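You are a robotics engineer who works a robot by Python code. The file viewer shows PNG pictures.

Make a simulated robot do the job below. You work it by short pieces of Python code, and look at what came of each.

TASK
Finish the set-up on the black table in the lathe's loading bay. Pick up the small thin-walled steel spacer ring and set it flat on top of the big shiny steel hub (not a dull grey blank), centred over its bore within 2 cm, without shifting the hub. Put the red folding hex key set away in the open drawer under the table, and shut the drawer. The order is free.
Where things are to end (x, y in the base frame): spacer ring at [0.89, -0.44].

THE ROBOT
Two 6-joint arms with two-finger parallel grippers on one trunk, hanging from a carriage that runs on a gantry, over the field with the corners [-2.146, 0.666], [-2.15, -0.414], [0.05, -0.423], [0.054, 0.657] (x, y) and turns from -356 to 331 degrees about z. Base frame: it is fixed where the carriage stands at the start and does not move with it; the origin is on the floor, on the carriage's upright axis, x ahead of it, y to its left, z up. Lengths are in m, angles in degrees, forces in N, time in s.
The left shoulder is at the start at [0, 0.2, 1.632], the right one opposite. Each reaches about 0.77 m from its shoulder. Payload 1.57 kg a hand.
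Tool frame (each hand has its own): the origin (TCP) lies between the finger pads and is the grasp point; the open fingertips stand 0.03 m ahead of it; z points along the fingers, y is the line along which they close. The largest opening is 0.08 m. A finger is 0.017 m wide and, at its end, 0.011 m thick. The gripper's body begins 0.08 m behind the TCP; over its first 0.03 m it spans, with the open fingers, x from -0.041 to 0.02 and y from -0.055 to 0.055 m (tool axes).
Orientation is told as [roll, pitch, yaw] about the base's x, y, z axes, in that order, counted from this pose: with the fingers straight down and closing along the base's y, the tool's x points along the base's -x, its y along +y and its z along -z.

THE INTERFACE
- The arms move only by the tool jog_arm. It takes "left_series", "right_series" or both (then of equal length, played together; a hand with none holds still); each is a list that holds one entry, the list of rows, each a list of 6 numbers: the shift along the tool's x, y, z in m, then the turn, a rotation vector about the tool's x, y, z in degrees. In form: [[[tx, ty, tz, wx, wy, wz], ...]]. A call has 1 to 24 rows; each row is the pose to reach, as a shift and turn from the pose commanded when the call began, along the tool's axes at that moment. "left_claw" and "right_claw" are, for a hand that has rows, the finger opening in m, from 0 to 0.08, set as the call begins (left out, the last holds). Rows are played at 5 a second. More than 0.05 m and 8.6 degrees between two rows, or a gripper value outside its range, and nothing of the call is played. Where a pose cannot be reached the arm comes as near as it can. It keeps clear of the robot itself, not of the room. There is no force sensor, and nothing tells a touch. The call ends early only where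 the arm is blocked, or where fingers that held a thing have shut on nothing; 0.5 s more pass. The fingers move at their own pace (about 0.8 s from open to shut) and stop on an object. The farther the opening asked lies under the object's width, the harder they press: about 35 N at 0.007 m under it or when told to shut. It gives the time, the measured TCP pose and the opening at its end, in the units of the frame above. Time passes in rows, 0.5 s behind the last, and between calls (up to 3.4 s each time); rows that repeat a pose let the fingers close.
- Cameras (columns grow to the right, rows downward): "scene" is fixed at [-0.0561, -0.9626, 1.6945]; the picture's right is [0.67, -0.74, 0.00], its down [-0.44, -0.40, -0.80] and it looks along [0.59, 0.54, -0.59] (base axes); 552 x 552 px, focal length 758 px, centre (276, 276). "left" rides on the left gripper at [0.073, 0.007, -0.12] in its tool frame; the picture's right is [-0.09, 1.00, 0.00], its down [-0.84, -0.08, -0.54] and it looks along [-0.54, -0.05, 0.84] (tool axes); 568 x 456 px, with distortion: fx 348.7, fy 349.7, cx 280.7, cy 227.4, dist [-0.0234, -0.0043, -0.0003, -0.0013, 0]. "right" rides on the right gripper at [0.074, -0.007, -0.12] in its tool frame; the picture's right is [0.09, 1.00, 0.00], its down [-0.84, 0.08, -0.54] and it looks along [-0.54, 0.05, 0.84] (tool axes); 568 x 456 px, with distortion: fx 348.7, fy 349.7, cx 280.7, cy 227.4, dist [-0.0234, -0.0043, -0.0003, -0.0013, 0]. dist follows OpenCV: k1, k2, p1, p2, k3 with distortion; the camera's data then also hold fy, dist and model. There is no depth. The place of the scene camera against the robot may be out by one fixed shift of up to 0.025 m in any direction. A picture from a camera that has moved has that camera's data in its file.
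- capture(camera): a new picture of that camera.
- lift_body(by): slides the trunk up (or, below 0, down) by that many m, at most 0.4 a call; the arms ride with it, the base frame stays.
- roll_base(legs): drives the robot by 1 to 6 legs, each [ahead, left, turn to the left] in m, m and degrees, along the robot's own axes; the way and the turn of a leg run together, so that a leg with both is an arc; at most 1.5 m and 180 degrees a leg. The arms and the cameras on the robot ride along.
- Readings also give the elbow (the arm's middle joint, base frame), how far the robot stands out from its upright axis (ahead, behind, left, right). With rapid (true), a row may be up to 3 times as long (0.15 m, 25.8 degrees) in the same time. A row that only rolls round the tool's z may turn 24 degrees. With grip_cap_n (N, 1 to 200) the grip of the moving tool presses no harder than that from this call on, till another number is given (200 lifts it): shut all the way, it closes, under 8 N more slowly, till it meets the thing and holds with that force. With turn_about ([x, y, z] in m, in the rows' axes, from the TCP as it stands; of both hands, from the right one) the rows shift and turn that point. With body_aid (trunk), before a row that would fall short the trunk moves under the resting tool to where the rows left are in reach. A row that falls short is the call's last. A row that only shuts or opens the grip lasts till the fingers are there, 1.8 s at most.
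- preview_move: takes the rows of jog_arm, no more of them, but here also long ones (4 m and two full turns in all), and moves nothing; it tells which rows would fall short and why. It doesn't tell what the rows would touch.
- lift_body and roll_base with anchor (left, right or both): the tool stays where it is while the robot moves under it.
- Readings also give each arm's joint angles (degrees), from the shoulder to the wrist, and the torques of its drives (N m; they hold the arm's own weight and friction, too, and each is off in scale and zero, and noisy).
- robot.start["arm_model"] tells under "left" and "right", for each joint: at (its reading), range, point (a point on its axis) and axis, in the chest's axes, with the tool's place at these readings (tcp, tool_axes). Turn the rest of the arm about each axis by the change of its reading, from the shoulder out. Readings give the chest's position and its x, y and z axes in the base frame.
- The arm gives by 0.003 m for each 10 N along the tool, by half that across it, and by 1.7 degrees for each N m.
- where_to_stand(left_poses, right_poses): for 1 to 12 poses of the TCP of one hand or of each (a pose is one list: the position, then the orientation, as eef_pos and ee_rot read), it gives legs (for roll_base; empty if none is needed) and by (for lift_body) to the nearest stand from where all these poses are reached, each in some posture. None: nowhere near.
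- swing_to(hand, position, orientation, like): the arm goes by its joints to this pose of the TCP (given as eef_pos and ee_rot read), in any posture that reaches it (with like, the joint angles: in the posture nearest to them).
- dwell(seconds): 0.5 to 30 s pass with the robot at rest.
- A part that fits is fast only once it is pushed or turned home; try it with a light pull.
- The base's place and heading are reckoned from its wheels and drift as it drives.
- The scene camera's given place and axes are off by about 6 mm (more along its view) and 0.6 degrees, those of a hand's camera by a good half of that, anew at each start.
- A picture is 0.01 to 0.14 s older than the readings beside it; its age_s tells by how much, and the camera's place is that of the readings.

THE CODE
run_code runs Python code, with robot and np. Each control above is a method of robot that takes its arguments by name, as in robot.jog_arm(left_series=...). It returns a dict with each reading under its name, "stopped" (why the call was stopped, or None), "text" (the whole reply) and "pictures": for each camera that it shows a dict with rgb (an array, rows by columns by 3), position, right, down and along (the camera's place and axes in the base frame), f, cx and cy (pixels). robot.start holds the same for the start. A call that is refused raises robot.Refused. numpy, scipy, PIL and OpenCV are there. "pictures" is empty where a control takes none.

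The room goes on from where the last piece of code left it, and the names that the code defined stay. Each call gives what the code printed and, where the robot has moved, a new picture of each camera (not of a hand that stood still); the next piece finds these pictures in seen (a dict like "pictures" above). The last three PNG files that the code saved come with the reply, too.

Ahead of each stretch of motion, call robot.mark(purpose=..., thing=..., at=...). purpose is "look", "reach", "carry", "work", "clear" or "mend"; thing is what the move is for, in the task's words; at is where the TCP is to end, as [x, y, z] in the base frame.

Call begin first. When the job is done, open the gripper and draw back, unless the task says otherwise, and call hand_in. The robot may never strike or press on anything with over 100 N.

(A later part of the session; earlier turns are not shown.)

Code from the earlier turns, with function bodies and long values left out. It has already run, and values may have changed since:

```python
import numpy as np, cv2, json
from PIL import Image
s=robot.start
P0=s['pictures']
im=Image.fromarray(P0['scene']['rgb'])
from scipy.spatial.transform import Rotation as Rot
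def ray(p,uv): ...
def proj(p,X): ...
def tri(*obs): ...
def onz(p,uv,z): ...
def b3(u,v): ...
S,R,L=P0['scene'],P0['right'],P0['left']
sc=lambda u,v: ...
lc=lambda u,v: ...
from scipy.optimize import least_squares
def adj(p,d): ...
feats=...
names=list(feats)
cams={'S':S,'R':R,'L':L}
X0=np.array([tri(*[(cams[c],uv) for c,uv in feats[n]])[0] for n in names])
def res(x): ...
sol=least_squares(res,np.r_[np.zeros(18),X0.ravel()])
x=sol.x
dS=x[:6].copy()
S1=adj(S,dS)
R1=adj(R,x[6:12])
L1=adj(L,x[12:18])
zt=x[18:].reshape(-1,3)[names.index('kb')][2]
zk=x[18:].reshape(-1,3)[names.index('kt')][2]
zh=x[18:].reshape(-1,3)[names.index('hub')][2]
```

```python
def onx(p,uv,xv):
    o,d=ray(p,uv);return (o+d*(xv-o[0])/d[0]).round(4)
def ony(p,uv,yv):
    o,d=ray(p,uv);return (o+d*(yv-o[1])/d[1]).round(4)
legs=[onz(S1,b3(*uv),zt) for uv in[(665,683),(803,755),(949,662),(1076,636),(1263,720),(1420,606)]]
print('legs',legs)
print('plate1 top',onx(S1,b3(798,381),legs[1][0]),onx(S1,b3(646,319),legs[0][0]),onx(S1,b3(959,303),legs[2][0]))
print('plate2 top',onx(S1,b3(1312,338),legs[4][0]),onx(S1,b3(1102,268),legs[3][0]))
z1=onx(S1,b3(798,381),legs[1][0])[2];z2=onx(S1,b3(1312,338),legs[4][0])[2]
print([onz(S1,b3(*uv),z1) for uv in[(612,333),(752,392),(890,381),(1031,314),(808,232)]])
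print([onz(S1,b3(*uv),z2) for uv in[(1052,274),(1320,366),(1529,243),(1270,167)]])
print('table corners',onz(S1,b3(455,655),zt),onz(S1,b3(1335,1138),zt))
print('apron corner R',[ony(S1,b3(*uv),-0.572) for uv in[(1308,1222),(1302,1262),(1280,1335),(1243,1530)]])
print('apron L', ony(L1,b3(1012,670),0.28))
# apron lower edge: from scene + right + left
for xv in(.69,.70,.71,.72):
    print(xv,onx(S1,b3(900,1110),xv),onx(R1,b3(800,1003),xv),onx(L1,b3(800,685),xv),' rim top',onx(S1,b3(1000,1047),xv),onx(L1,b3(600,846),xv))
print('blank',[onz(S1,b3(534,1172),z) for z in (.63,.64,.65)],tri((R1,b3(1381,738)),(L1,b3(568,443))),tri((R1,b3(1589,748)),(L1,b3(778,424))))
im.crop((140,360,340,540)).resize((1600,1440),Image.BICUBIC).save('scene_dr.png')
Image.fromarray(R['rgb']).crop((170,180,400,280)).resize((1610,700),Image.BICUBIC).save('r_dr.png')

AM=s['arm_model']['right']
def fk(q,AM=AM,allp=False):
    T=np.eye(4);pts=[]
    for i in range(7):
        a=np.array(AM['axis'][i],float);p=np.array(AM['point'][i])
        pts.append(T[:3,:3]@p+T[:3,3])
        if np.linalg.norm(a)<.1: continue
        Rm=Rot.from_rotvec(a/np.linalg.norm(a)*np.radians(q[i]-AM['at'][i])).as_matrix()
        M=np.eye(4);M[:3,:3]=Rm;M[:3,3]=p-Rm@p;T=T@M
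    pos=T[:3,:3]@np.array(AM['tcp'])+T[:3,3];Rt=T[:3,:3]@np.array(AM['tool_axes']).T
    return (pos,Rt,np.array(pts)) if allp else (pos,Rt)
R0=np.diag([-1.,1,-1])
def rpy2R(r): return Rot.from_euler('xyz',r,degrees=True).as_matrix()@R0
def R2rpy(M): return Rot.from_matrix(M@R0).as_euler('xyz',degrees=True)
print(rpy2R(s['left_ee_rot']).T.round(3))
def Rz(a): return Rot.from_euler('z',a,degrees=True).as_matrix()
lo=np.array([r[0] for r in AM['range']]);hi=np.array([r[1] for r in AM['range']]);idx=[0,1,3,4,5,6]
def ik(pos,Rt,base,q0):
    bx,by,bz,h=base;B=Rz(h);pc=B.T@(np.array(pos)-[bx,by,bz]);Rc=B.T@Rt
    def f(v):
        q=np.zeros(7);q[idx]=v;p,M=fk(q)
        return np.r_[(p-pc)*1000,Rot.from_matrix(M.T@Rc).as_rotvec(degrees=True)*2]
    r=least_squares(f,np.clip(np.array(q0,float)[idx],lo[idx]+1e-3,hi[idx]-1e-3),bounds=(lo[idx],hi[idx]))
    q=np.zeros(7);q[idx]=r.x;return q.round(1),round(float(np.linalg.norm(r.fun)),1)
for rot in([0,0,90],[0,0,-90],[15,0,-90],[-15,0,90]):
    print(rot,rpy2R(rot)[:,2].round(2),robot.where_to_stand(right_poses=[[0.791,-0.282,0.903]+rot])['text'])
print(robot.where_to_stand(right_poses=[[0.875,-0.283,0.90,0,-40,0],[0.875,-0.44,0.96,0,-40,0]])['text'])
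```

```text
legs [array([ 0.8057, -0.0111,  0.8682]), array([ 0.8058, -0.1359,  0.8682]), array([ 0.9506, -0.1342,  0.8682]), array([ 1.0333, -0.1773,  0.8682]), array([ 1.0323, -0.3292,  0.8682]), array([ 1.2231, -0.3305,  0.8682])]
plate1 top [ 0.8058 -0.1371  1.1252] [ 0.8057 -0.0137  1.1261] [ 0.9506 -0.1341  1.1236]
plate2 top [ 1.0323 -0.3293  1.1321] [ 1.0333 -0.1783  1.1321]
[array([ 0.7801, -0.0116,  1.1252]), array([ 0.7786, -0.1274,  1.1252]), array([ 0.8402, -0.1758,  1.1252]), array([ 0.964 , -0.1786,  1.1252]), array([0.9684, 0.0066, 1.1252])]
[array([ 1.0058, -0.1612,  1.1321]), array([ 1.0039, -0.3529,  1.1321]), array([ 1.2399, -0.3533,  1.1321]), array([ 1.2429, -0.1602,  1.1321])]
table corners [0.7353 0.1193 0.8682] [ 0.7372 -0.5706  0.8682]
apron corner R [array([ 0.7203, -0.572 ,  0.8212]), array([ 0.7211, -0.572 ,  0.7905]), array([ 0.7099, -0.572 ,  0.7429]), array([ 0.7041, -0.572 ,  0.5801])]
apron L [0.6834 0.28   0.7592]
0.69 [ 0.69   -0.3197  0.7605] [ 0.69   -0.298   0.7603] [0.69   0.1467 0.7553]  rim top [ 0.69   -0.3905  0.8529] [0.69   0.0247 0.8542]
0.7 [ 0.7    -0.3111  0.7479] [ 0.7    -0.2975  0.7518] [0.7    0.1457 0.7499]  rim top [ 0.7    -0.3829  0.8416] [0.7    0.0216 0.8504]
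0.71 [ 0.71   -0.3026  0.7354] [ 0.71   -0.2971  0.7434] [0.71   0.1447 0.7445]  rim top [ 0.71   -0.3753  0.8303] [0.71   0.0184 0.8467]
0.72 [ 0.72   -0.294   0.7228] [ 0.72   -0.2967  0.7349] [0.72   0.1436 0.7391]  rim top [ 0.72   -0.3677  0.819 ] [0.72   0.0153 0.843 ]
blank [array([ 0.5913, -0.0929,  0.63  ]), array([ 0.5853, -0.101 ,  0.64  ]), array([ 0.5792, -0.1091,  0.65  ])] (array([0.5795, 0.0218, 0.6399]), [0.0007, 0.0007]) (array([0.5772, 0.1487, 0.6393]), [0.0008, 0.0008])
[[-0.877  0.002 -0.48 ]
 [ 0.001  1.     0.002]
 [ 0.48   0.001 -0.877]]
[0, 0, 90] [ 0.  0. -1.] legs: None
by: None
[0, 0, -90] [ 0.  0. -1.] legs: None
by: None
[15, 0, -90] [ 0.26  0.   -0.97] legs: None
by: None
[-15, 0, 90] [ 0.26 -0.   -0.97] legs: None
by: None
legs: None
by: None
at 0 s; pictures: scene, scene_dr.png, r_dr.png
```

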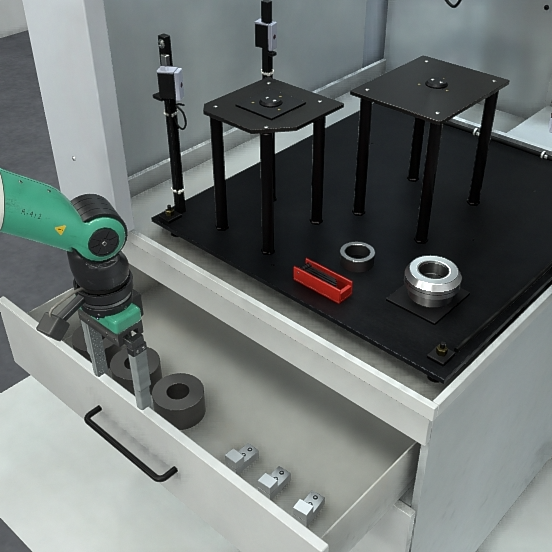

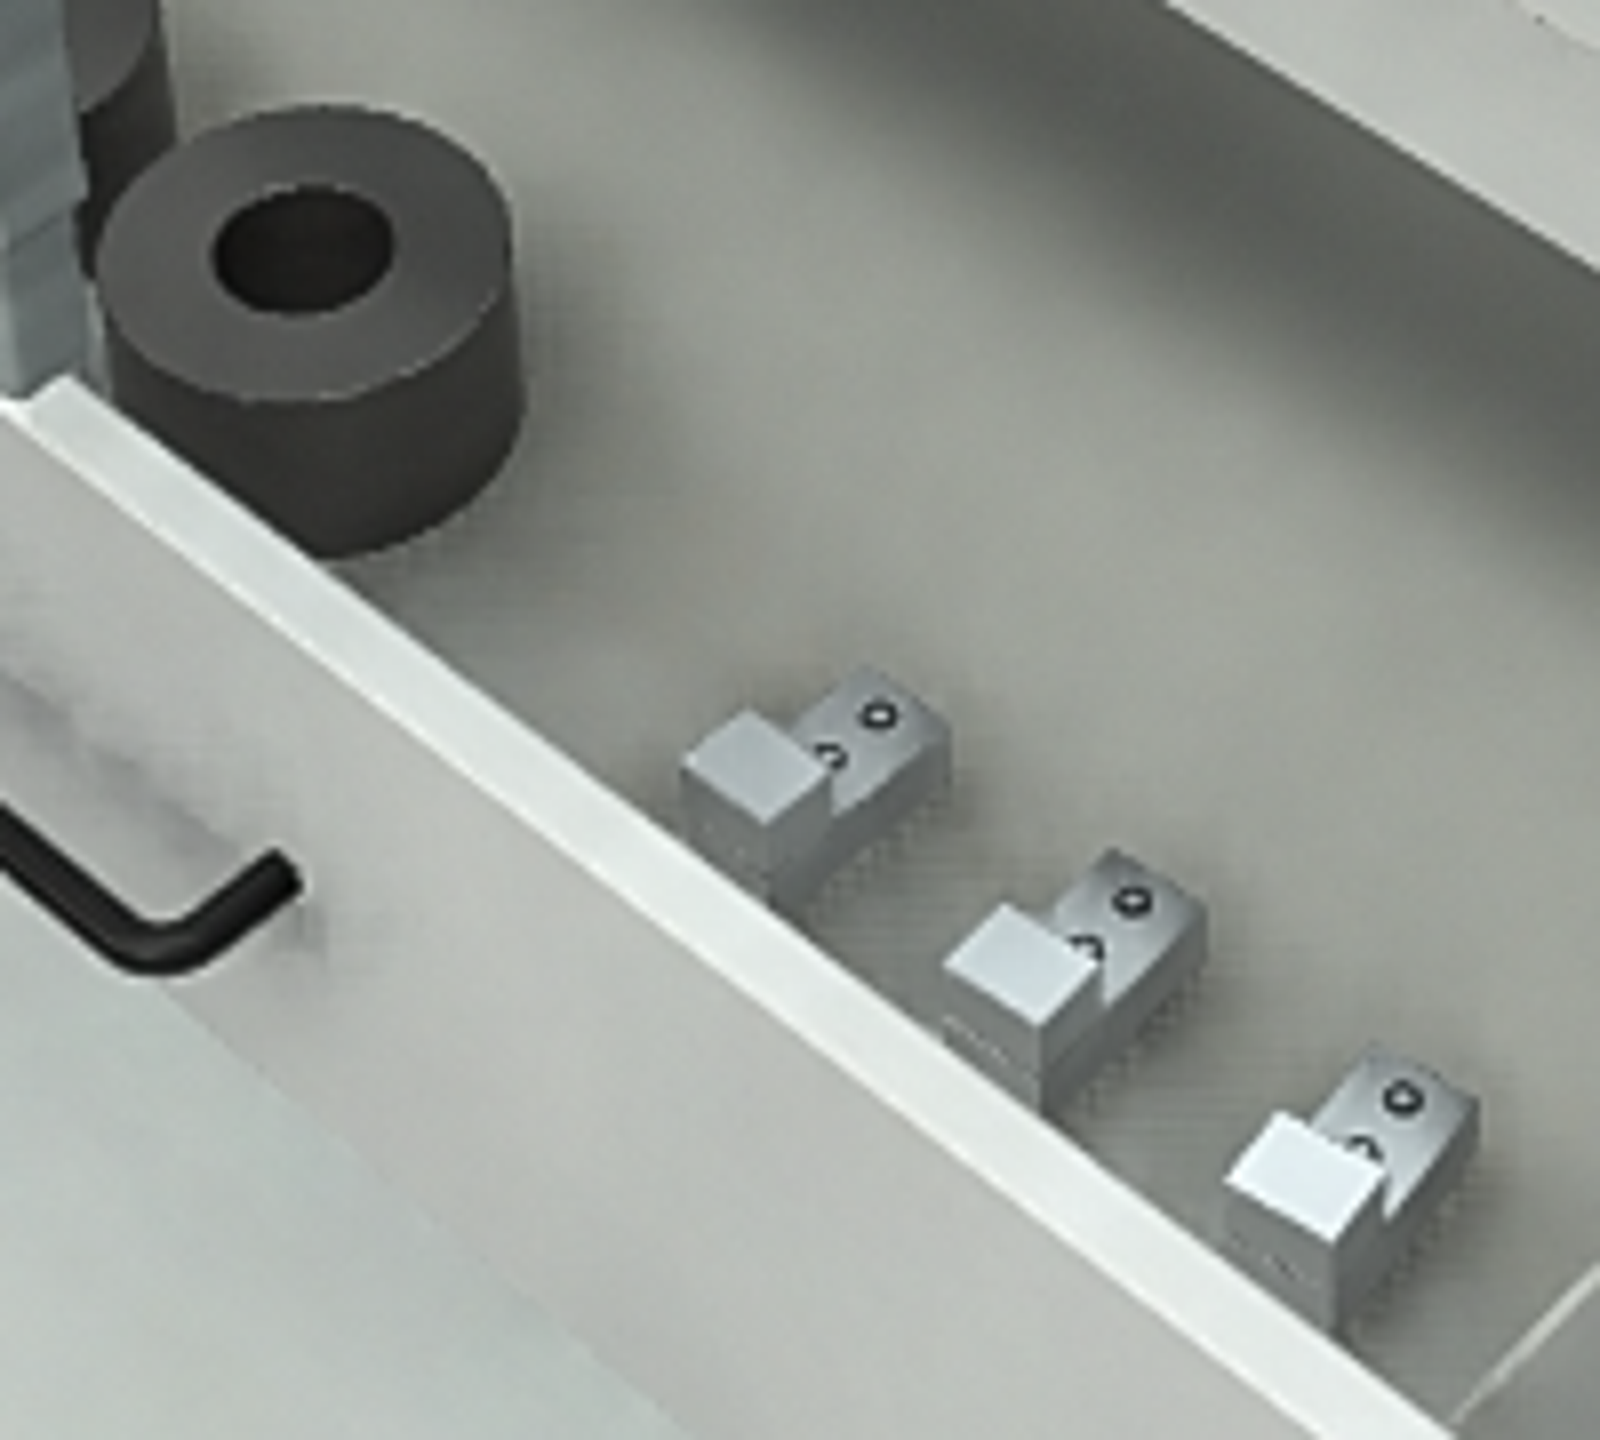

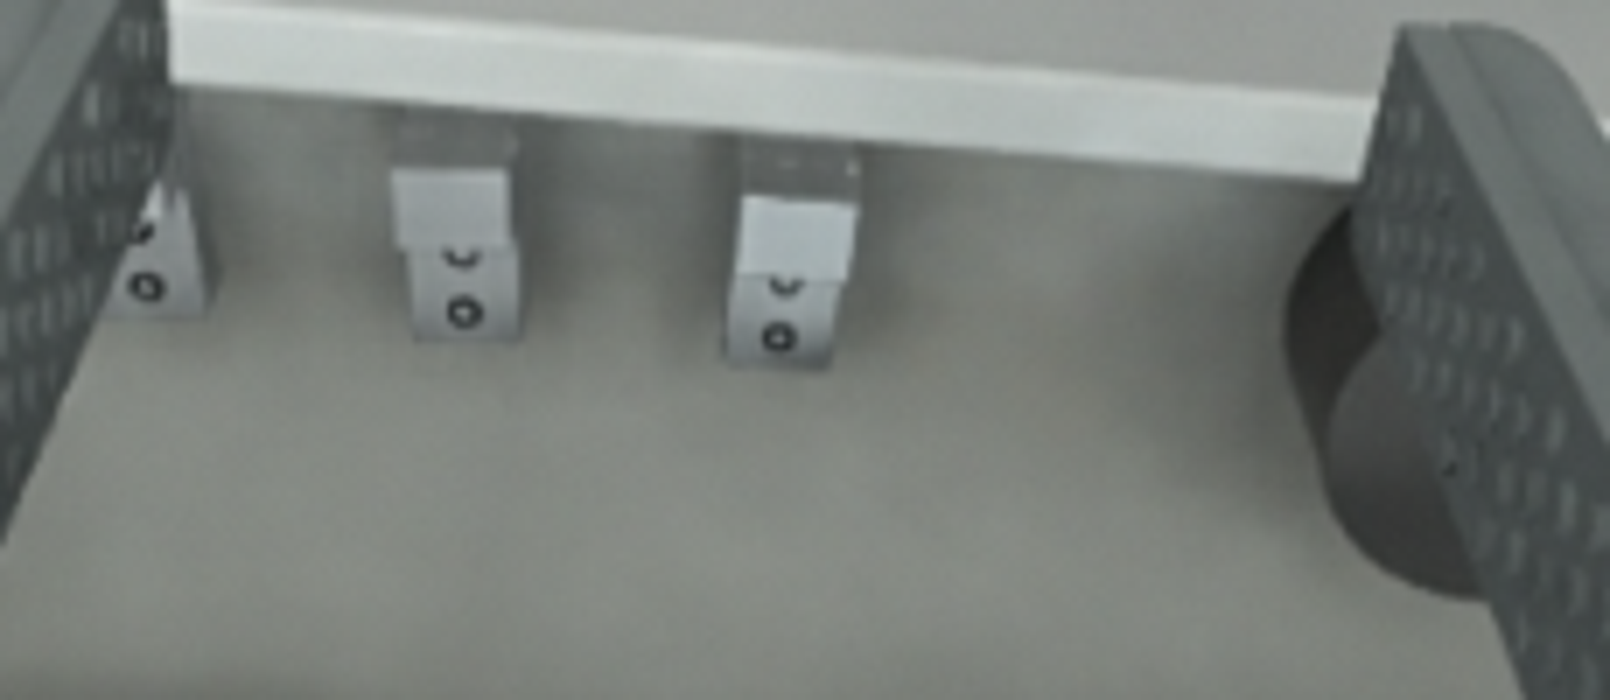

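```python
for p in(-45,-50,-60,-70,-80):
    r=robot.where_to_stand(right_poses=[[0.875,-0.283,0.90,0,p,0]]);print('ring',p,r['legs'],r['by'])
for t in(20,25,30,45):
    r=robot.where_to_stand(right_poses=[[0.785,-0.282,0.905,t,0,-90]]);print('key',t,r['legs'],r['by'])
for t in(10,13,15,18,20):
    for bz in(1.30,1.33,1.36,1.39):
        Rt=rpy2R([t,0,-90]);P=np.array([0.791,-0.282,0.882])-0.022*Rt[:,2]
        print('key',t,bz,ik(P,Rt,(0.048,-0.33,bz,90),[90,50,0,20,0,-50,0]))
for t in(30,35,40,45):
    for bz in(1.25,1.30,1.33,1.36):
        Rt=rpy2R([0,-t,0]);P=np.array([0.89,-0.283,0.882])-0.02*Rt[:,2];P2=np.array([0.89,-0.44,0.942])-0.02*Rt[:,2]
        print('ring',t,bz,ik(P,Rt,(0.048,-0.35,bz,90),[90,50,0,30,0,-50,0]),ik(P2,Rt,(0.048,-0.35,bz,90),[90,50,0,30,0,-50,0]))
```

```text
ring -45 None None
ring -50 [[0.0504, -0.2237, 0.0], [0.0, 0.0, 90.0]] -0.4
ring -60 [[0.0513, 0.0013, 0.0], [0.0, 0.0, 60.0]] -0.6
ring -70 [[0.051, -0.0737, 0.0], [0.0, 0.0, 60.0]] -0.6
ring -80 [[0.0507, -0.1487, 0.0], [0.0, 0.0, 60.0]] -0.6
key 20 None None
key 25 None None
key 30 None None
key 45 [[0.0513, 0.0013, 0.0], [0.0, 0.0, 60.0]] -0.5
key 10 1.3 (array([ 84.6,  67.9,   0. ,   2. ,  -1.1, -55. ,  95.9]), 26.7)
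key 10 1.33 (array([ 84.5,  66. ,   0. ,   2. ,  -1.1, -55. ,  96. ]), 9.0)
key 10 1.36 (array([ 84.5,  61. ,   0. ,   7.2,  -1.1, -55. ,  95.9]), 7.4)
key 10 1.39 (array([ 84.6,  54.4,   0. ,  14.4,  -1.1, -52.9,  95.9]), 14.6)
key 13 1.3 (array([ 84.4,  67.9,   0. ,   2. ,  -1.5, -55. ,  96.3]), 25.8)
key 13 1.33 (array([ 84.4,  66. ,   0. ,   2. ,  -1.5, -55. ,  96.3]), 7.3)
key 13 1.36 (array([ 84.4,  60.3,   0. ,   8.4,  -1.5, -55. ,  96.3]), 1.7)
key 13 1.39 (array([ 84.4,  54. ,   0. ,  14.4,  -1.5, -51.7,  96.3]), 9.3)
key 15 1.3 (array([ 84.3,  67.9,   0. ,   2. ,  -1.8, -55. ,  96.5]), 26.0)
key 15 1.33 (array([ 84.3,  66. ,   0. ,   2. ,  -1.9, -55. ,  96.6]), 8.7)
key 15 1.36 (array([ 84.3,  62.8,   0. ,   2. ,  -1.9, -50.1,  96.8]), 0.6)
key 15 1.39 (array([ 84.3,  53.8,   0. ,  14.4,  -1.8, -51. ,  96.6]), 5.8)
key 18 1.3 (array([ 84.1,  67.9,   0. ,   2. ,  -2.3, -55. ,  97. ]), 27.3)
key 18 1.33 (array([ 84.1,  66. ,   0. ,   2. ,  -2.4, -55. ,  97.2]), 13.0)
key 18 1.36 (array([ 84.1,  62.5,   0. ,   2. ,  -2.5, -49.1,  97.3]), 6.0)
key 18 1.39 (array([ 84.1,  53.4,   0. ,  14.4,  -2.4, -49.7,  97.1]), 0.6)
key 20 1.3 (array([ 84. ,  67.9,   0. ,   2. ,  -2.7, -55. ,  97.4]), 28.9)
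key 20 1.33 (array([ 83.9,  66. ,   0. ,   2. ,  -2.8, -55. ,  97.6]), 16.5)
key 20 1.36 (array([ 84. ,  62.3,   0. ,   2. ,  -2.9, -48.3,  97.8]), 9.5)
key 20 1.39 (array([ 84. ,  47.1,   0. ,  27.6,  -2.5, -55. ,  97.1]), 0.7)
ring 30 1.25 (array([ 82.7,  66.8,   0. ,  14.4,  -4.6, -50.4,   9.2]), 2.8) (array([ 99.8,  79. ,   0. ,   2. ,   6.3, -52.2, -12.5]), 1.6)
ring 30 1.3 (array([ 82.8,  60.6,   0. ,  14.4,  -4.9, -40.3,   9.6]), 13.8) (array([ 99.8,  67.9,   0. ,  14.4,   6.1, -51.6, -12.2]), 3.1)
ring 30 1.33 (array([ 83. ,  57. ,   0. ,  14.4,  -5. , -34.1,   9.8]), 23.0) (array([ 99.7,  64.2,   0. ,  14.4,   6.3, -45.8, -12.5]), 8.7)
ring 30 1.36 (array([ 83.1,  53.5,   0. ,  14.4,  -5. , -28.5,   9.9]), 34.3) (array([ 99.6,  60.5,   0. ,  14.4,   6.5, -39.7, -12.8]), 15.9)
ring 35 1.25 (array([ 82.4,  58.4,   0. ,  30.8,  -5.4, -55. ,   9.4]), 2.5) (array([100.4,  78.5,   0. ,   2. ,   8.2, -50.5, -14.2]), 10.4)
ring 35 1.3 (array([ 82.5,  59.7,   0. ,  14.4,  -6.6, -37.4,  11.3]), 6.2) (array([100.2,  61.2,   0. ,  27.2,   7.4, -55. , -12.8]), 3.5)
ring 35 1.33 (array([ 82.7,  55.9,   0. ,  14.4,  -6.8, -30.9,  11.5]), 16.1) (array([100.2,  63.5,   0. ,  14.4,   8.4, -43.3, -14.5]), 0.7)
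ring 35 1.36 (array([ 82.9,  52.4,   0. ,  14.4,  -6.9, -25.1,  11.6]), 28.4) (array([100. ,  59.6,   0. ,  14.4,   8.7, -36.8, -14.9]), 8.5)
ring 40 1.25 (array([ 82.1,  49.6,   0. ,  45.5,  -6.2, -55. ,   9.6]), 2.4) (array([100.5,  45.5,   0. ,  59.6,   8.5, -55. , -11.7]), 26.3)
ring 40 1.3 (array([ 82.1,  55.1,   0. ,  22.1,  -8.2, -37.8,  12.6]), 0.0) (array([100.6,  51.1,   0. ,  44.2,   8.5, -55. , -12.9]), 5.2)
ring 40 1.33 (array([ 82.4,  54.7,   0. ,  14.4,  -9.5, -27. ,  14.1]), 10.0) (array([100.5,  51.9,   0. ,  36.5,   8.9, -49.2, -13.9]), 0.0)
ring 40 1.36 (array([ 82.7,  51.2,   0. ,  14.4,  -9.5, -21.4,  14.1]), 23.5) (array([100.5,  58.5,   0. ,  14.4,  12. , -33.4, -18.1]), 1.6)
ring 45 1.25 (array([ 81.9,  44.6,   0. ,  52.9,  -7.2, -53. ,  10.1]), 0.0) (array([100.8,  42.6,   0. ,  64.4,   9.3, -55. , -12. ]), 18.0)
ring 45 1.3 (array([ 81.9,  47.3,   0. ,  35.2,  -9.3, -38.2,  13.1]), 0.0) (array([100.9,  45.7,   0. ,  53. ,   9.4, -54.6, -13.2]), 0.0)
ring 45 1.33 (array([ 82.1,  53.2,   0. ,  14.4, -13.8, -22.4,  18.3]), 5.0) (array([100.9,  46.3,   0. ,  44.6,  10.5, -46.9, -15. ]), 0.0)
ring 45 1.36 (array([ 82.5,  49.9,   0. ,  14.4, -13.7, -17.2,  18.3]), 19.8) (array([100.9,  49.4,   0. ,  30.8,  13. , -36.4, -18.2]), 0.0)
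at 0 s; pictures: scene
```

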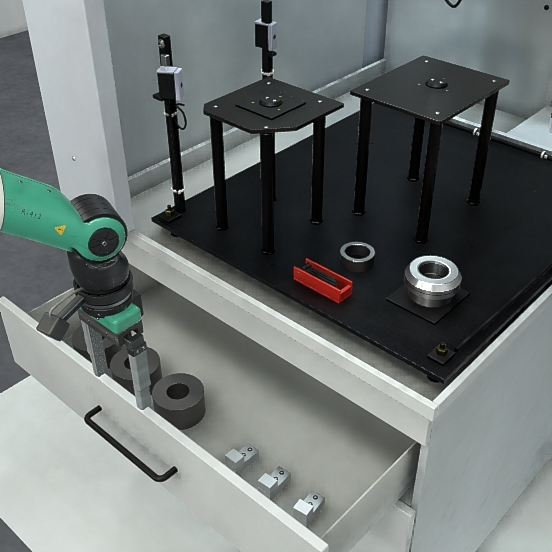

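```python
def ori(phi,a,th=0):
    p,a=np.radians([phi,a])
    z=np.array([np.sin(p)*np.cos(a),np.sin(p)*np.sin(a),-np.cos(p)]);x=np.array([np.cos(p)*np.cos(a),np.cos(p)*np.sin(a),np.sin(p)])
    return Rot.from_euler('y',-th,degrees=True).as_matrix()@np.c_[x,np.cross(z,x),z]
def at(P,Rt,d=0.02): return np.array(P)-d*Rt[:,2],Rt
poses={
'pre':at([0.85,-0.315,0.98],ori(42,38)),
'ring':at([0.89,-0.283,0.885],ori(42,38)),
'ringup':at([0.89,-0.283,0.98],ori(42,38)),
'hubup':at([0.89,-0.44,0.98],ori(42,22)),
'hub':at([0.89,-0.44,0.945],ori(42,22)),
'keyup':at([0.791,-0.30,0.97],ori(35,84,3)),
'key':at([0.791,-0.282,0.886],ori(35,84,3)),
'over':at([0.62,-0.22,0.92],ori(35,58)),
'drop':at([0.64,-0.20,0.603],ori(35,58)),
'out':at([0.58,-0.25,0.80],ori(40,55),.03),
'out2':at([0.42,-0.27,0.79],ori(48,52),.03),
'push0':at([0.42,-0.27,0.71],ori(50,50),.03),
'push1':at([0.70,-0.27,0.71],ori(50,50),.03)}
for by,bz in[(-0.41,1.232),(-0.41,1.19),(-0.41,1.15)]:
    print(by,bz)
    for n,(P,Rt) in poses.items():
        best=min((ik(P,Rt,(0.048,by,bz,90),[90,55,0,45,j5,60,j7]) for j5 in(-140,140) for j7 in(-60,60)),key=lambda t:t[1])
        pts=fk(best[0],allp=True)[2]@Rz(90).T+[0.048,by,bz]
        print('  ',n,best,'elbow',pts[3].round(2),'wrist',pts[5].round(2))
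```

```text
-0.41 1.232
   pre (array([  90.7,   50.8,    0. ,   71. , -155.2,   87. ,  -32.2]), 0.0) elbow [ 0.5  -0.41  1.07] wrist [ 0.72 -0.42  1.16]
   ring (array([  87.1,   61. ,    0. ,   25.6, -151.5,   53.8,  -45.4]), 0.0) elbow [ 0.53 -0.4   1.11] wrist [ 0.76 -0.38  1.07]
   ringup (array([  87.1,   61. ,    0. ,   48.6, -156.5,   74.6,  -34.2]), 0.0) elbow [ 0.53 -0.4   1.11] wrist [ 0.76 -0.38  1.16]
   hubup (array([ 100.6,   56.7,    0. ,   58.2, -158.4,   78.5,  -29.9]), 0.0) elbow [ 0.51 -0.46  1.09] wrist [ 0.74 -0.5   1.16]
   hub (array([ 100.6,   54.3,    0. ,   54.6, -157.9,   73. ,  -32.2]), 0.0) elbow [ 0.51 -0.46  1.08] wrist [ 0.74 -0.5   1.13]
   keyup (array([  93.3,   63.3,    0. ,   45.4, -144.1,  101.3,  -78.6]), 0.0) elbow [ 0.53 -0.43  1.13] wrist [ 0.77 -0.44  1.17]
   key (array([  91.3,   62.1,    0. ,   27.7, -144.9,   84.7,  -88. ]), 0.0) elbow [ 0.53 -0.42  1.12] wrist [ 0.77 -0.42  1.09]
   over (array([  76.6,   19.6,    0. ,  121.7, -154.1,  112.6,  -28.4]), 0.0) elbow [ 0.38 -0.38  0.96] wrist [ 0.55 -0.34  1.12]
   drop (array([  74.1,   28.1,    0. ,   21.8, -132.6,   31.5,  -79.4]), 0.0) elbow [ 0.41 -0.36  0.98] wrist [ 0.57 -0.32  0.8 ]
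   out (array([  83.9,   -4. ,    0. ,  118.7, -151. ,   86.3,  -43.3]), 0.0) elbow [ 0.26 -0.41  0.93] wrist [ 0.49 -0.38  1.  ]
   out2 (array([  99.6,  -42.4,    0. ,  134.4, -136.2,   70.7,  -68.6]), 0.0) elbow [ 0.07 -0.38  0.99] wrist [ 0.3  -0.42  0.96]
   push0 (array([ 101.7,  -39.4,    0. ,  111.8, -126.7,   57.3,  -86. ]), 0.0) elbow [ 0.08 -0.38  0.98] wrist [ 0.29 -0.42  0.87]
   push1 (array([  91.7,   12.9,    0. ,   68. , -132.9,   55.2,  -70.7]), 0.0) elbow [ 0.35 -0.41  0.94] wrist [ 0.57 -0.42  0.87]
-0.41 1.19
   pre (array([  90.7,   55. ,    0. ,   72.9, -155.2,   92.6,  -29.6]), 0.0) elbow [ 0.51 -0.41  1.04] wrist [ 0.72 -0.42  1.16]
   ring (array([  87.1,   58.8,    0. ,   40.5, -154.9,   65.2,  -38.7]), 0.0) elbow [ 0.52 -0.4   1.06] wrist [ 0.76 -0.38  1.07]
   ringup (array([  87.1,   64.5,    0. ,   51.4, -157. ,   80.3,  -31.7]), 0.0) elbow [ 0.54 -0.4   1.09] wrist [ 0.76 -0.38  1.16]
   hubup (array([ 100.6,   60.5,    0. ,   60.5, -158.8,   84.2,  -27.7]), 0.0) elbow [ 0.52 -0.46  1.07] wrist [ 0.74 -0.5   1.16]
   hub (array([ 100.6,   57.2,    0. ,   58.7, -158.5,   79.5,  -29.5]), 0.0) elbow [ 0.52 -0.46  1.05] wrist [ 0.74 -0.5   1.13]
   keyup (array([  93.3,   66.8,    0. ,   48. , -143.2,  106.1,  -74.9]), 0.0) elbow [ 0.54 -0.43  1.1 ] wrist [ 0.77 -0.44  1.17]
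   key (array([  91.3,   61. ,    0. ,   40.2, -145. ,   94.1,  -81.4]), 0.0) elbow [ 0.53 -0.42  1.07] wrist [ 0.77 -0.42  1.09]
   over (array([  77.8,   22.1,    0. ,  126.9, -150.7,  115. ,  -24.7]), 10.4) elbow [ 0.39 -0.38  0.92] wrist [ 0.54 -0.35  1.11]
   drop (array([  74.1,   16.4,    0. ,   55.3, -149.2,   48.7,  -58. ]), 0.0) elbow [ 0.36 -0.38  0.91] wrist [ 0.57 -0.32  0.8 ]
   out (array([  83.9,   -0.9,    0. ,  126.2, -150.9,   95.6,  -38.1]), 0.0) elbow [ 0.28 -0.41  0.89] wrist [ 0.49 -0.38  1.  ]
   out2 (array([  99.6,  -42.6,    0. ,  144.6, -138.1,   78.1,  -61.6]), 0.0) elbow [ 0.07 -0.38  0.94] wrist [ 0.3  -0.42  0.96]
   push0 (array([ 101.7,  -42.3,    0. ,  123.3, -130.6,   62.7,  -78.2]), 0.0) elbow [ 0.07 -0.37  0.94] wrist [ 0.29 -0.42  0.87]
   push1 (array([  91.7,   11. ,    0. ,   80.9, -137.6,   63.1,  -61.6]), 0.0) elbow [ 0.34 -0.41  0.9 ] wrist [ 0.57 -0.42  0.87]
-0.41 1.15
   pre (array([  90.7,   59.7,    0. ,   73.2, -155. ,   97.2,  -27.5]), 0.0) elbow [ 0.53 -0.41  1.03] wrist [ 0.72 -0.42  1.16]
   ring (array([  87.1,   60.2,    0. ,   47.2, -156.2,   72.5,  -35.1]), 0.0) elbow [ 0.53 -0.4   1.03] wrist [ 0.76 -0.38  1.07]
   ringup (array([  87.1,   68.7,    0. ,   51.8, -157.3,   84.6,  -29.8]), 0.0) elbow [ 0.54 -0.4   1.07] wrist [ 0.76 -0.38  1.16]
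   hubup (array([ 100.6,   64.9,    0. ,   60.8, -158.9,   88.6,  -25.9]), 0.0) elbow [ 0.53 -0.46  1.05] wrist [ 0.74 -0.5   1.16]
   hub (array([ 100.6,   61. ,    0. ,   60.6, -158.8,   84.8,  -27.4]), 0.0) elbow [ 0.52 -0.46  1.03] wrist [ 0.74 -0.5   1.13]
   keyup (array([  93.3,   71.2,    0. ,   48. , -142.3,  109.7,  -72.1]), 0.0) elbow [ 0.54 -0.43  1.08] wrist [ 0.77 -0.44  1.17]
   key (array([  91.3,   62.9,    0. ,   45.8, -144.4,  100.2,  -77.1]), 0.0) elbow [ 0.53 -0.42  1.04] wrist [ 0.77 -0.42  1.09]
   over (array([  79.9,   24.1,    0. ,  131. , -145.7,  115. ,  -21.2]), 23.2) elbow [ 0.4  -0.38  0.89] wrist [ 0.53 -0.36  1.09]
   drop (array([  74.1,   13. ,    0. ,   70.8, -153.4,   59.2,  -50.8]), 0.0) elbow [ 0.34 -0.38  0.86] wrist [ 0.57 -0.32  0.8 ]
   out (array([  83.9,    3.6,    0. ,  132.3, -150. ,  104.8,  -32.8]), 0.0) elbow [ 0.3  -0.4   0.85] wrist [ 0.49 -0.38  1.  ]
   out2 (array([ 107. ,  -42.1,    0. ,  147. , -130.4,   83.5,  -65.4]), 18.5) elbow [ 0.08 -0.36  0.9 ] wrist [ 0.3  -0.43  0.93]
   push0 (array([ 101.7,  -44.2,    0. ,  133.6, -133.5,   68.4,  -71.3]), 0.0) elbow [ 0.06 -0.37  0.91] wrist [ 0.29 -0.42  0.87]
   push1 (array([  91.7,   10.9,    0. ,   90.8, -140.4,   70.5,  -54.6]), 0.0) elbow [ 0.34 -0.41  0.86] wrist [ 0.57 -0.42  0.87]
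at 0 s; pictures: none, as the robot has not moved
```

```python
q0=np.array(s['right_joint angles'])
for q1 in([70,30,0,105,-150,92,-30],[70,35,0,90,-150,80,-30],[60,35,0,90,-150,80,-30],[75,45,0,80,-152,82,-30]):
    q1=np.array(q1,float);p0=fk(q0)[0];p1,M1=fk(q1)
    path=np.array([fk(q0+(q1-q0)*t)[0] for t in np.linspace(0,1,11)])
    d=(p1-p0)/np.linalg.norm(p1-p0);dev=np.linalg.norm(np.cross(path-p0,d),axis=1)
    print(q1,(p1+[0,0,1.6314]).round(3),R2rpy(M1).round(1),'dev',dev.max().round(3),'max x',path[:,0].max().round(2),'min y',path[:,1].min().round(2))
    print('   after drive+lift',(Rz(90)@p1+[0.048,-0.41,1.232]).round(3),(Rz(90)@M1).T.round(2).tolist())
```

```text
[  70.   30.    0.  105. -150.   92.  -30.] [ 0.278 -0.633  1.385] [  3.3  50.4 154.6] dev 0.226 max x 0.51 min y -0.63
   after drive+lift [ 0.681 -0.132  0.986] [[0.27, 0.58, 0.77], [0.88, -0.47, 0.04], [0.38, 0.67, -0.64]]
[  70.   35.    0.   90. -150.   80.  -30.] [ 0.294 -0.683  1.375] [ -1.   53.2 146.7] dev 0.206 max x 0.5 min y -0.68
   after drive+lift [ 0.731 -0.116  0.976] [[0.33, 0.5, 0.8], [0.84, -0.54, -0.01], [0.42, 0.68, -0.6]]
[  60.   35.    0.   90. -150.   80.  -30.] [ 0.374 -0.625  1.375] [ -1.   53.2 156.7] dev 0.172 max x 0.53 min y -0.62
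   after drive+lift [ 0.673 -0.036  0.976] [[0.24, 0.55, 0.8], [0.92, -0.38, -0.01], [0.3, 0.74, -0.6]]
[  75.   45.    0.   80. -152.   82.  -30.] [ 0.253 -0.741  1.405] [1.000e-01 5.050e+01 1.422e+02] dev 0.235 max x 0.5 min y -0.74
   after drive+lift [ 0.789 -0.157  1.006] [[0.39, 0.5, 0.77], [0.79, -0.61, 0.0], [0.47, 0.61, -0.64]]
at 0 s; pictures: none, as the robot has not moved
```

```python
def show(r):
    print({k:r[k] for k in('stopped','time','right_eef_pos','right_ee_rot','right_width','right_joint angles','right_joint torques','robot x, y, heading','chest position','left_eef_pos') if k in r})
q1=np.array([80,22,0,124,-150,100,-28.]);p1,M1=fk(q1)
path=np.array([fk(q0+(q1-q0)*t)[0] for t in np.linspace(0,1,11)])+[0,0,1.6314];print(path.round(2))
Pend=Rz(90)@p1+[0.048,-0.41,1.232];print(Pend.round(3),(Rz(90)@M1).T.round(2))
P1=p1+[0,0,1.6314]
robot.mark(purpose='reach',thing='spacer ring',at=[0.878,-0.291,0.899])
try:
    r=robot.swing_to(hand='right',position=P1.round(4).tolist(),orientation=R2rpy(M1).round(2).tolist(),like=q1.tolist());show(r)
except robot.Refused as e: print('refused',e)
```

```text
[[ 0.34 -0.31  1.  ]
 [ 0.41 -0.43  1.05]
 [ 0.46 -0.53  1.15]
 [ 0.48 -0.59  1.26]
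 [ 0.48 -0.61  1.37]
 [ 0.46 -0.6   1.44]
 [ 0.43 -0.58  1.48]
 [ 0.4  -0.57  1.48]
 [ 0.35 -0.58  1.45]
 [ 0.28 -0.6   1.42]
 [ 0.19 -0.61  1.4 ]]
[ 0.663 -0.224  1.   ] [[ 0.31  0.55  0.78]
 [ 0.8  -0.59  0.1 ]
 [ 0.52  0.59 -0.62]]
{'stopped': None, 'time': 3.8, 'right_eef_pos': [0.1861, -0.6149, 1.3998], 'right_ee_rot': [8.5, 51.1, 150.1], 'right_width': 0.08, 'right_joint angles': [79.9, 22.0, 0.0, 123.8, -150.0, 100.0, -27.9], 'right_joint torques': [-0.37, 9.06, -0.08, 4.29, 0.19, -0.65, 0.12], 'robot x, y, heading': [-0.0018, -0.0003, 0.1], 'chest position': [-0.0, -0.0006, 1.6314], 'left_eef_pos': [0.2284, 0.2003, 0.9993]}
at 4 s; pictures: scene, right
```

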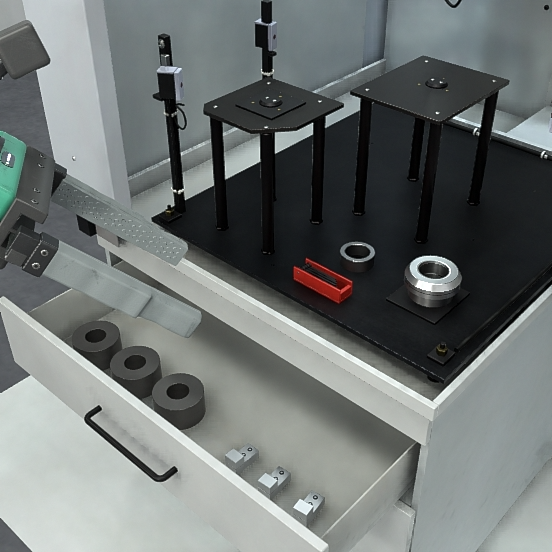

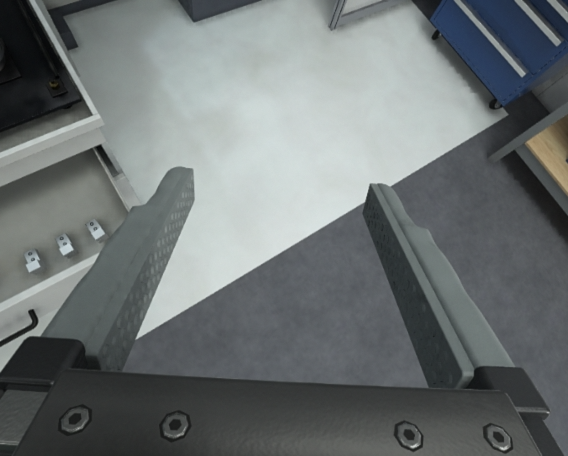

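```python
P1s=dict(seen)
Image.fromarray(P1s['scene']['rgb']).crop((0,120,230,360)).resize((1380,1440),Image.BICUBIC).save('s1.png')
Image.fromarray(P1s['right']['rgb']).crop((0,50,220,350)).resize((1100,1500),Image.BICUBIC).save('r1.png')
bx,by,h=r['robot x, y, heading'];turn=90-h
ch=Rz(-h-turn/2)@np.array([0.048-bx,-0.41-by,0]);t2=np.radians(turn/2);v=ch*t2/np.sin(t2);print(v)
r=robot.roll_base(legs=[[float(v[0]),float(v[1]),float(turn)]]);show(r);print(r['text'])
```

```text
[-0.2829122  -0.36055772  0.        ]
{'stopped': None, 'time': 8.0, 'right_eef_pos': [0.6635, -0.2331, 1.3996], 'right_ee_rot': [8.7, 50.9, -120.5], 'right_width': 0.08, 'right_joint angles': [79.9, 22.1, 0.0, 123.9, -150.1, 100.2, -27.9], 'right_joint torques': [0.38, 8.33, -0.05, 3.79, 0.28, -0.75, 0.08], 'robot x, y, heading': [0.0435, -0.4142, 89.0], 'chest position': [0.048, -0.4125, 1.6331], 'left_eef_pos': [-0.1496, -0.1812, 0.9988]}
time: 8.0
left_eef_pos: [-0.1496, -0.1812, 0.9988]
left_ee_rot: [0.0, -28.6, 89.5]
left_width: 0.0799
left_joint angles: [0.0, -19.9, 0.0, 82.4, 0.0, -33.8, 0.0]
left_joint torques: [0.01, 1.24, -0.36, 3.57, 0.02, 0.35, 0.05]
left_elbow: [-0.152, -0.4832, 1.3351]
right_eef_pos: [0.6635, -0.2331, 1.3996]
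right_ee_rot: [8.7, 50.9, -120.5]
right_width: 0.08
right_joint angles: [79.9, 22.1, 0.0, 123.9, -150.1, 100.2, -27.9]
right_joint torques: [0.38, 8.33, -0.05, 3.79, 0.28, -0.75, 0.08]
right_elbow: [0.3887, -0.3862, 1.3656]
trunk travel left (down, up): [-0.631, 0.005]
robot x, y, heading: [0.0435, -0.4142, 89.0]
stands out: [0.292, 0.132, 0.263, 0.673]
chest position: [0.048, -0.4125, 1.6331]
chest axes: [[0.0103, 0.9999, 0.0001], [-0.9999, 0.0103, 0.0001], [0.0001, -0.0001, 1.0]]
cut short: leg 1
at 8 s; pictures: scene, right, left, s1.png, r1.png
```

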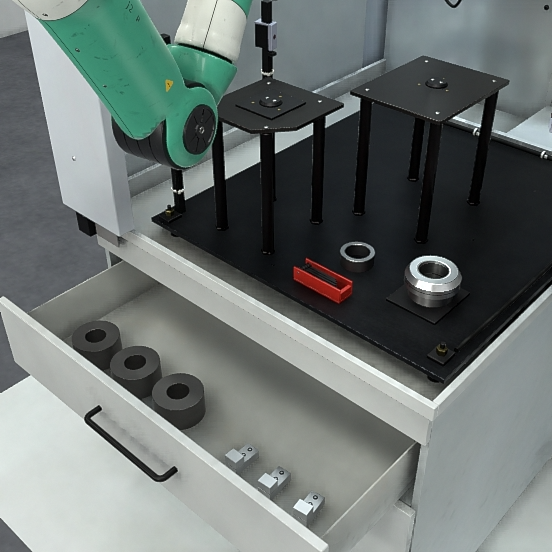

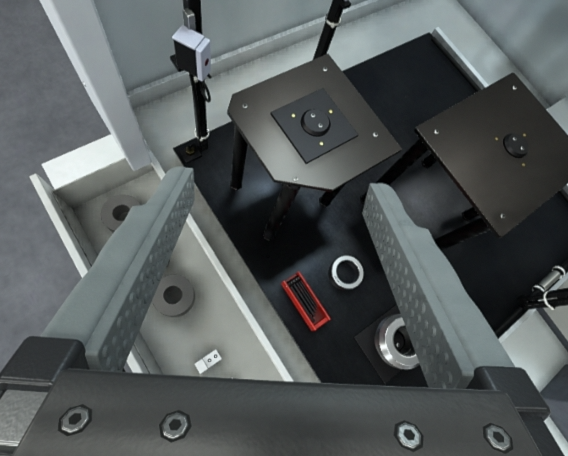

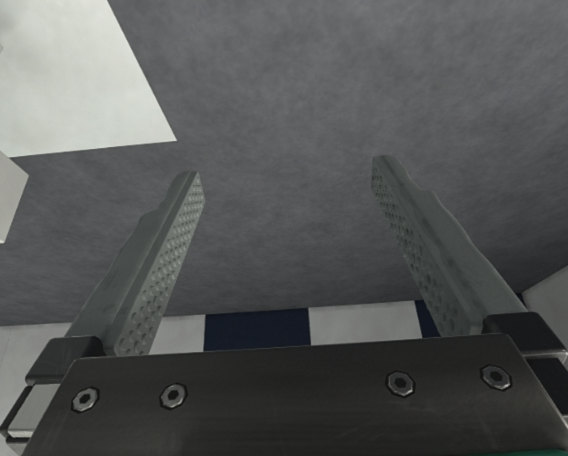

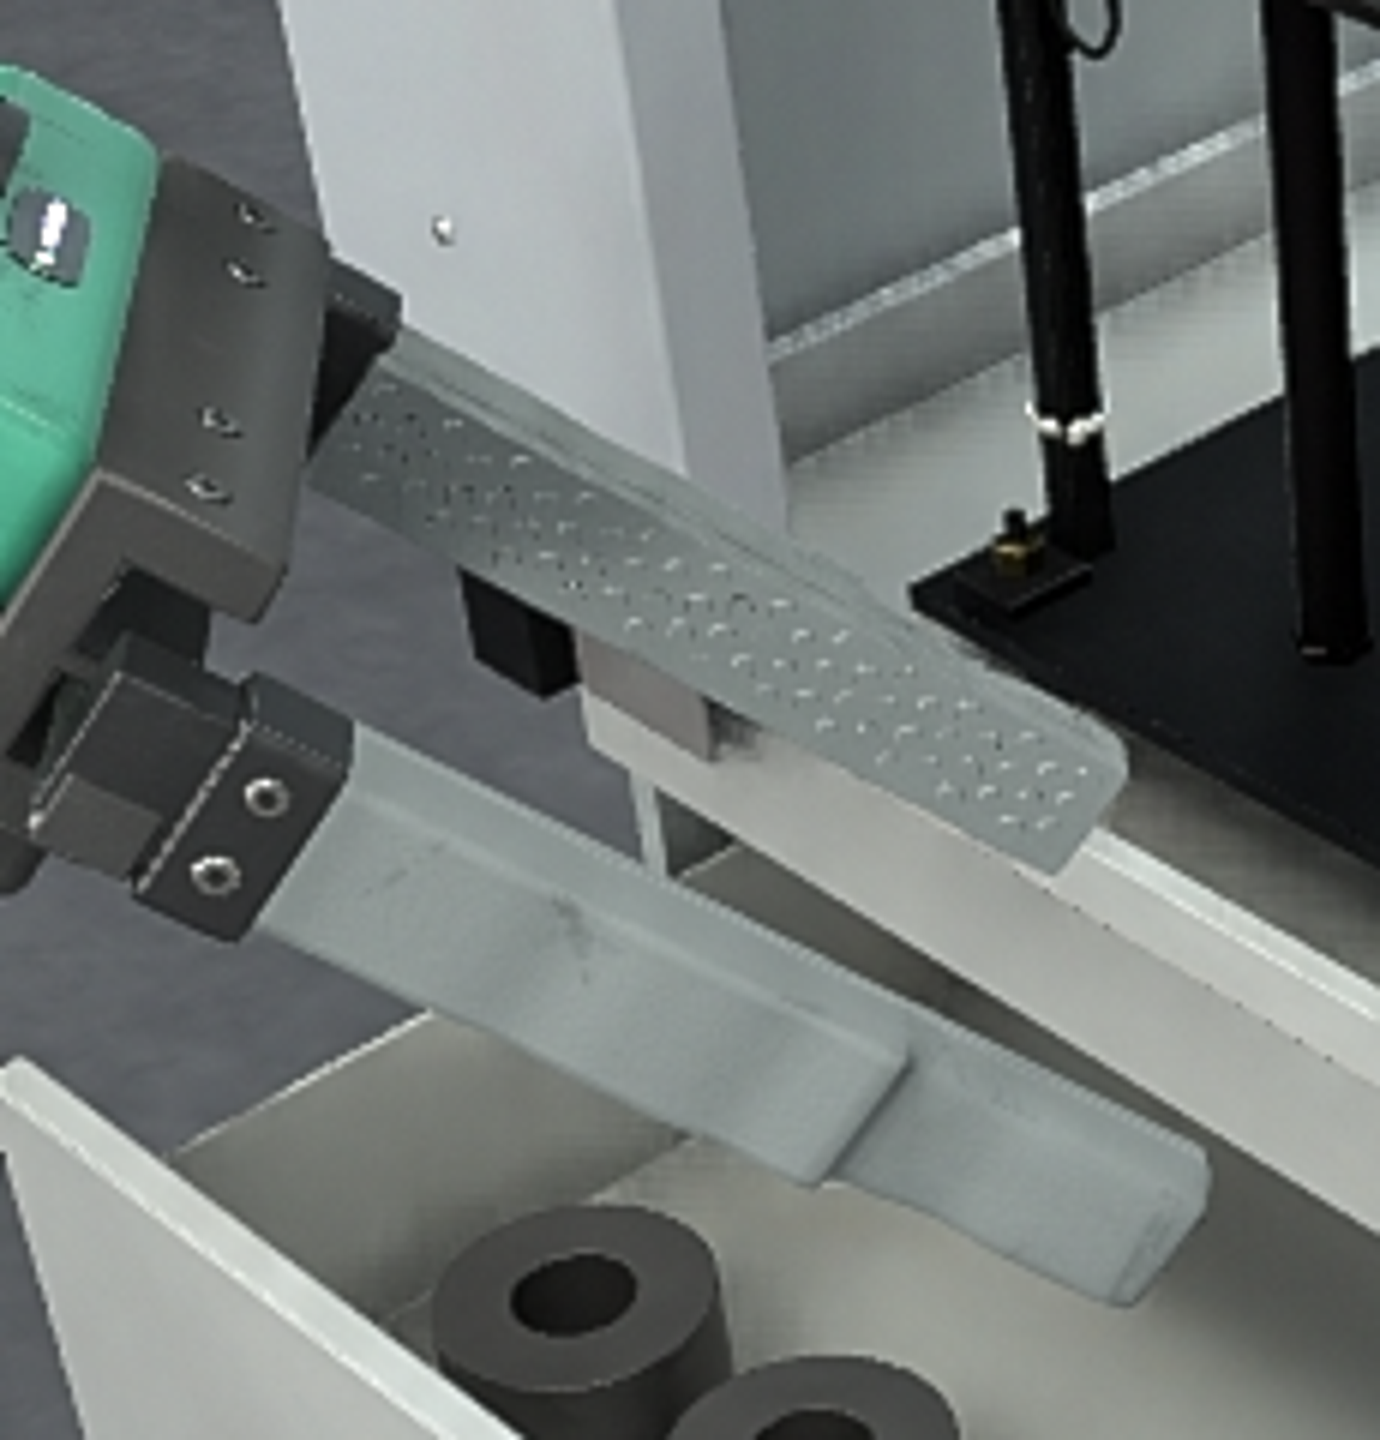

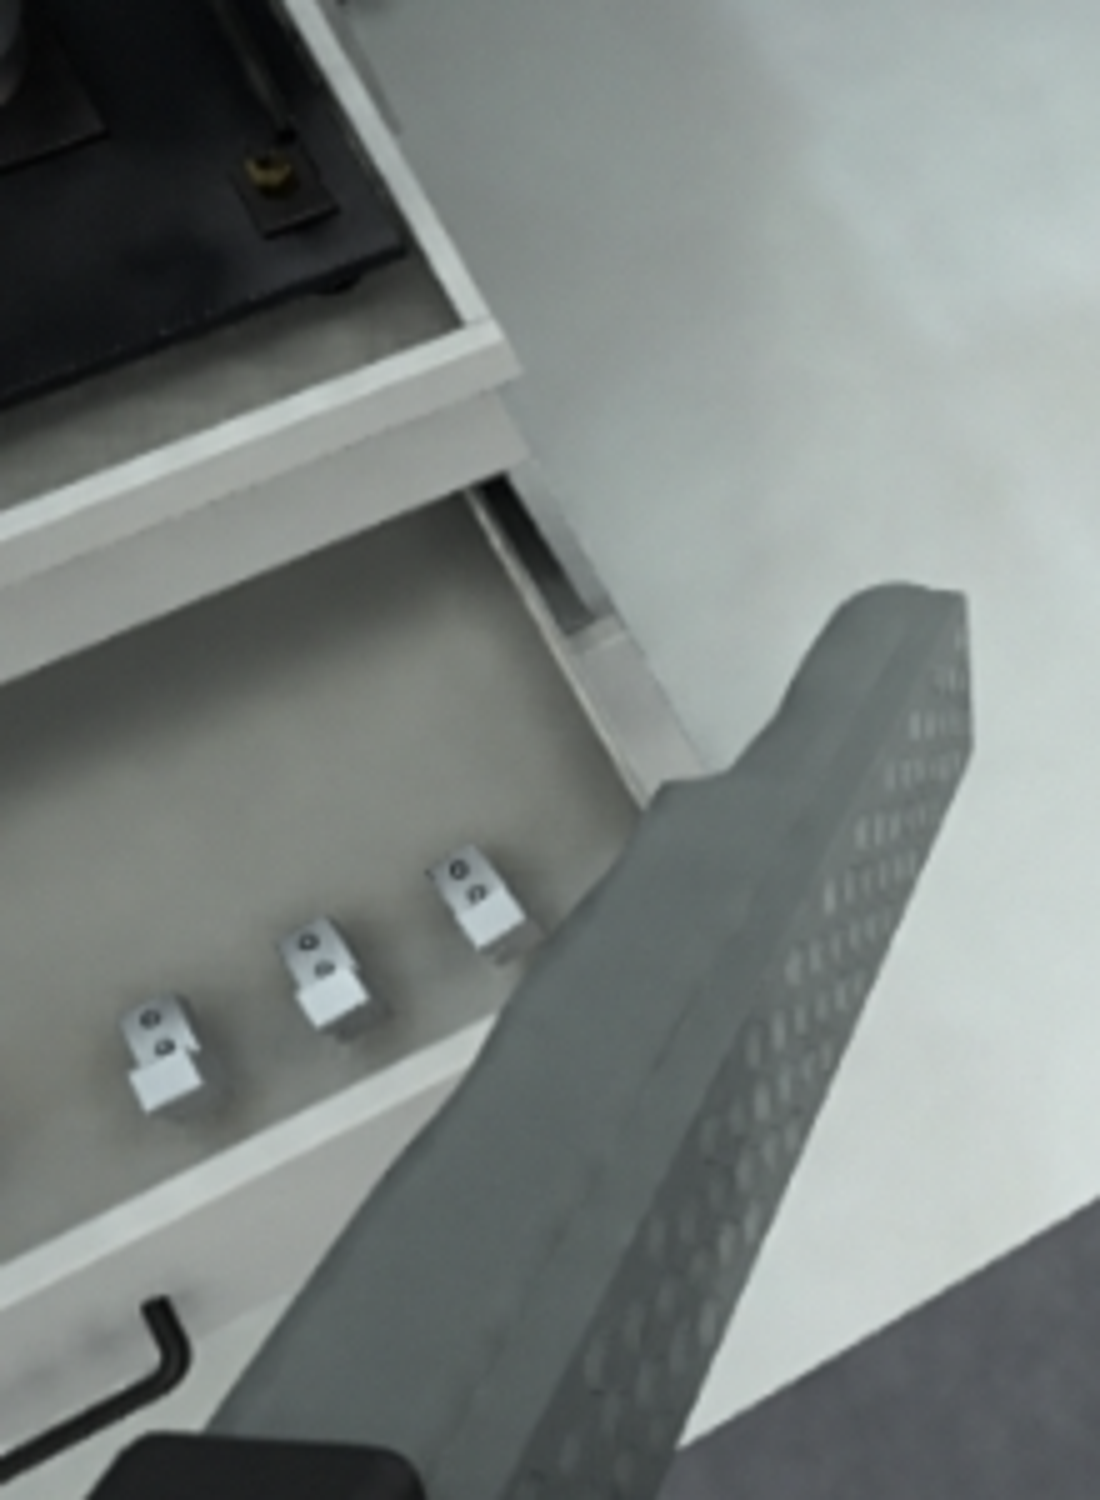

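```python
P2s=dict(seen);r2=r
Image.fromarray(P2s['right']['rgb']).crop((140,30,568,400)).resize((1712,1480),Image.BICUBIC).save('r2.png')
r=robot.lift_body(by=-0.4);show(r);print(r['chest axes'])
```

```text
{'stopped': None, 'time': 13.6, 'right_eef_pos': [0.663, -0.2325, 1.0013], 'right_ee_rot': [8.7, 50.9, -120.5], 'right_width': 0.08, 'right_joint angles': [79.9, 22.1, 0.0, 123.9, -150.1, 100.1, -27.9], 'right_joint torques': [-0.14, 8.32, -0.28, 3.3, 0.16, -0.76, 0.04], 'robot x, y, heading': [0.0436, -0.4142, 89.0], 'chest position': [0.0477, -0.4113, 1.2329], 'left_eef_pos': [-0.1494, -0.1817, 0.6002]}
[[0.0102, 0.9999, 0.0], [-0.9999, 0.0102, 0.0], [0.0, 0.0, 1.0]]
at 14 s; pictures: scene, right, left, r2.png
```

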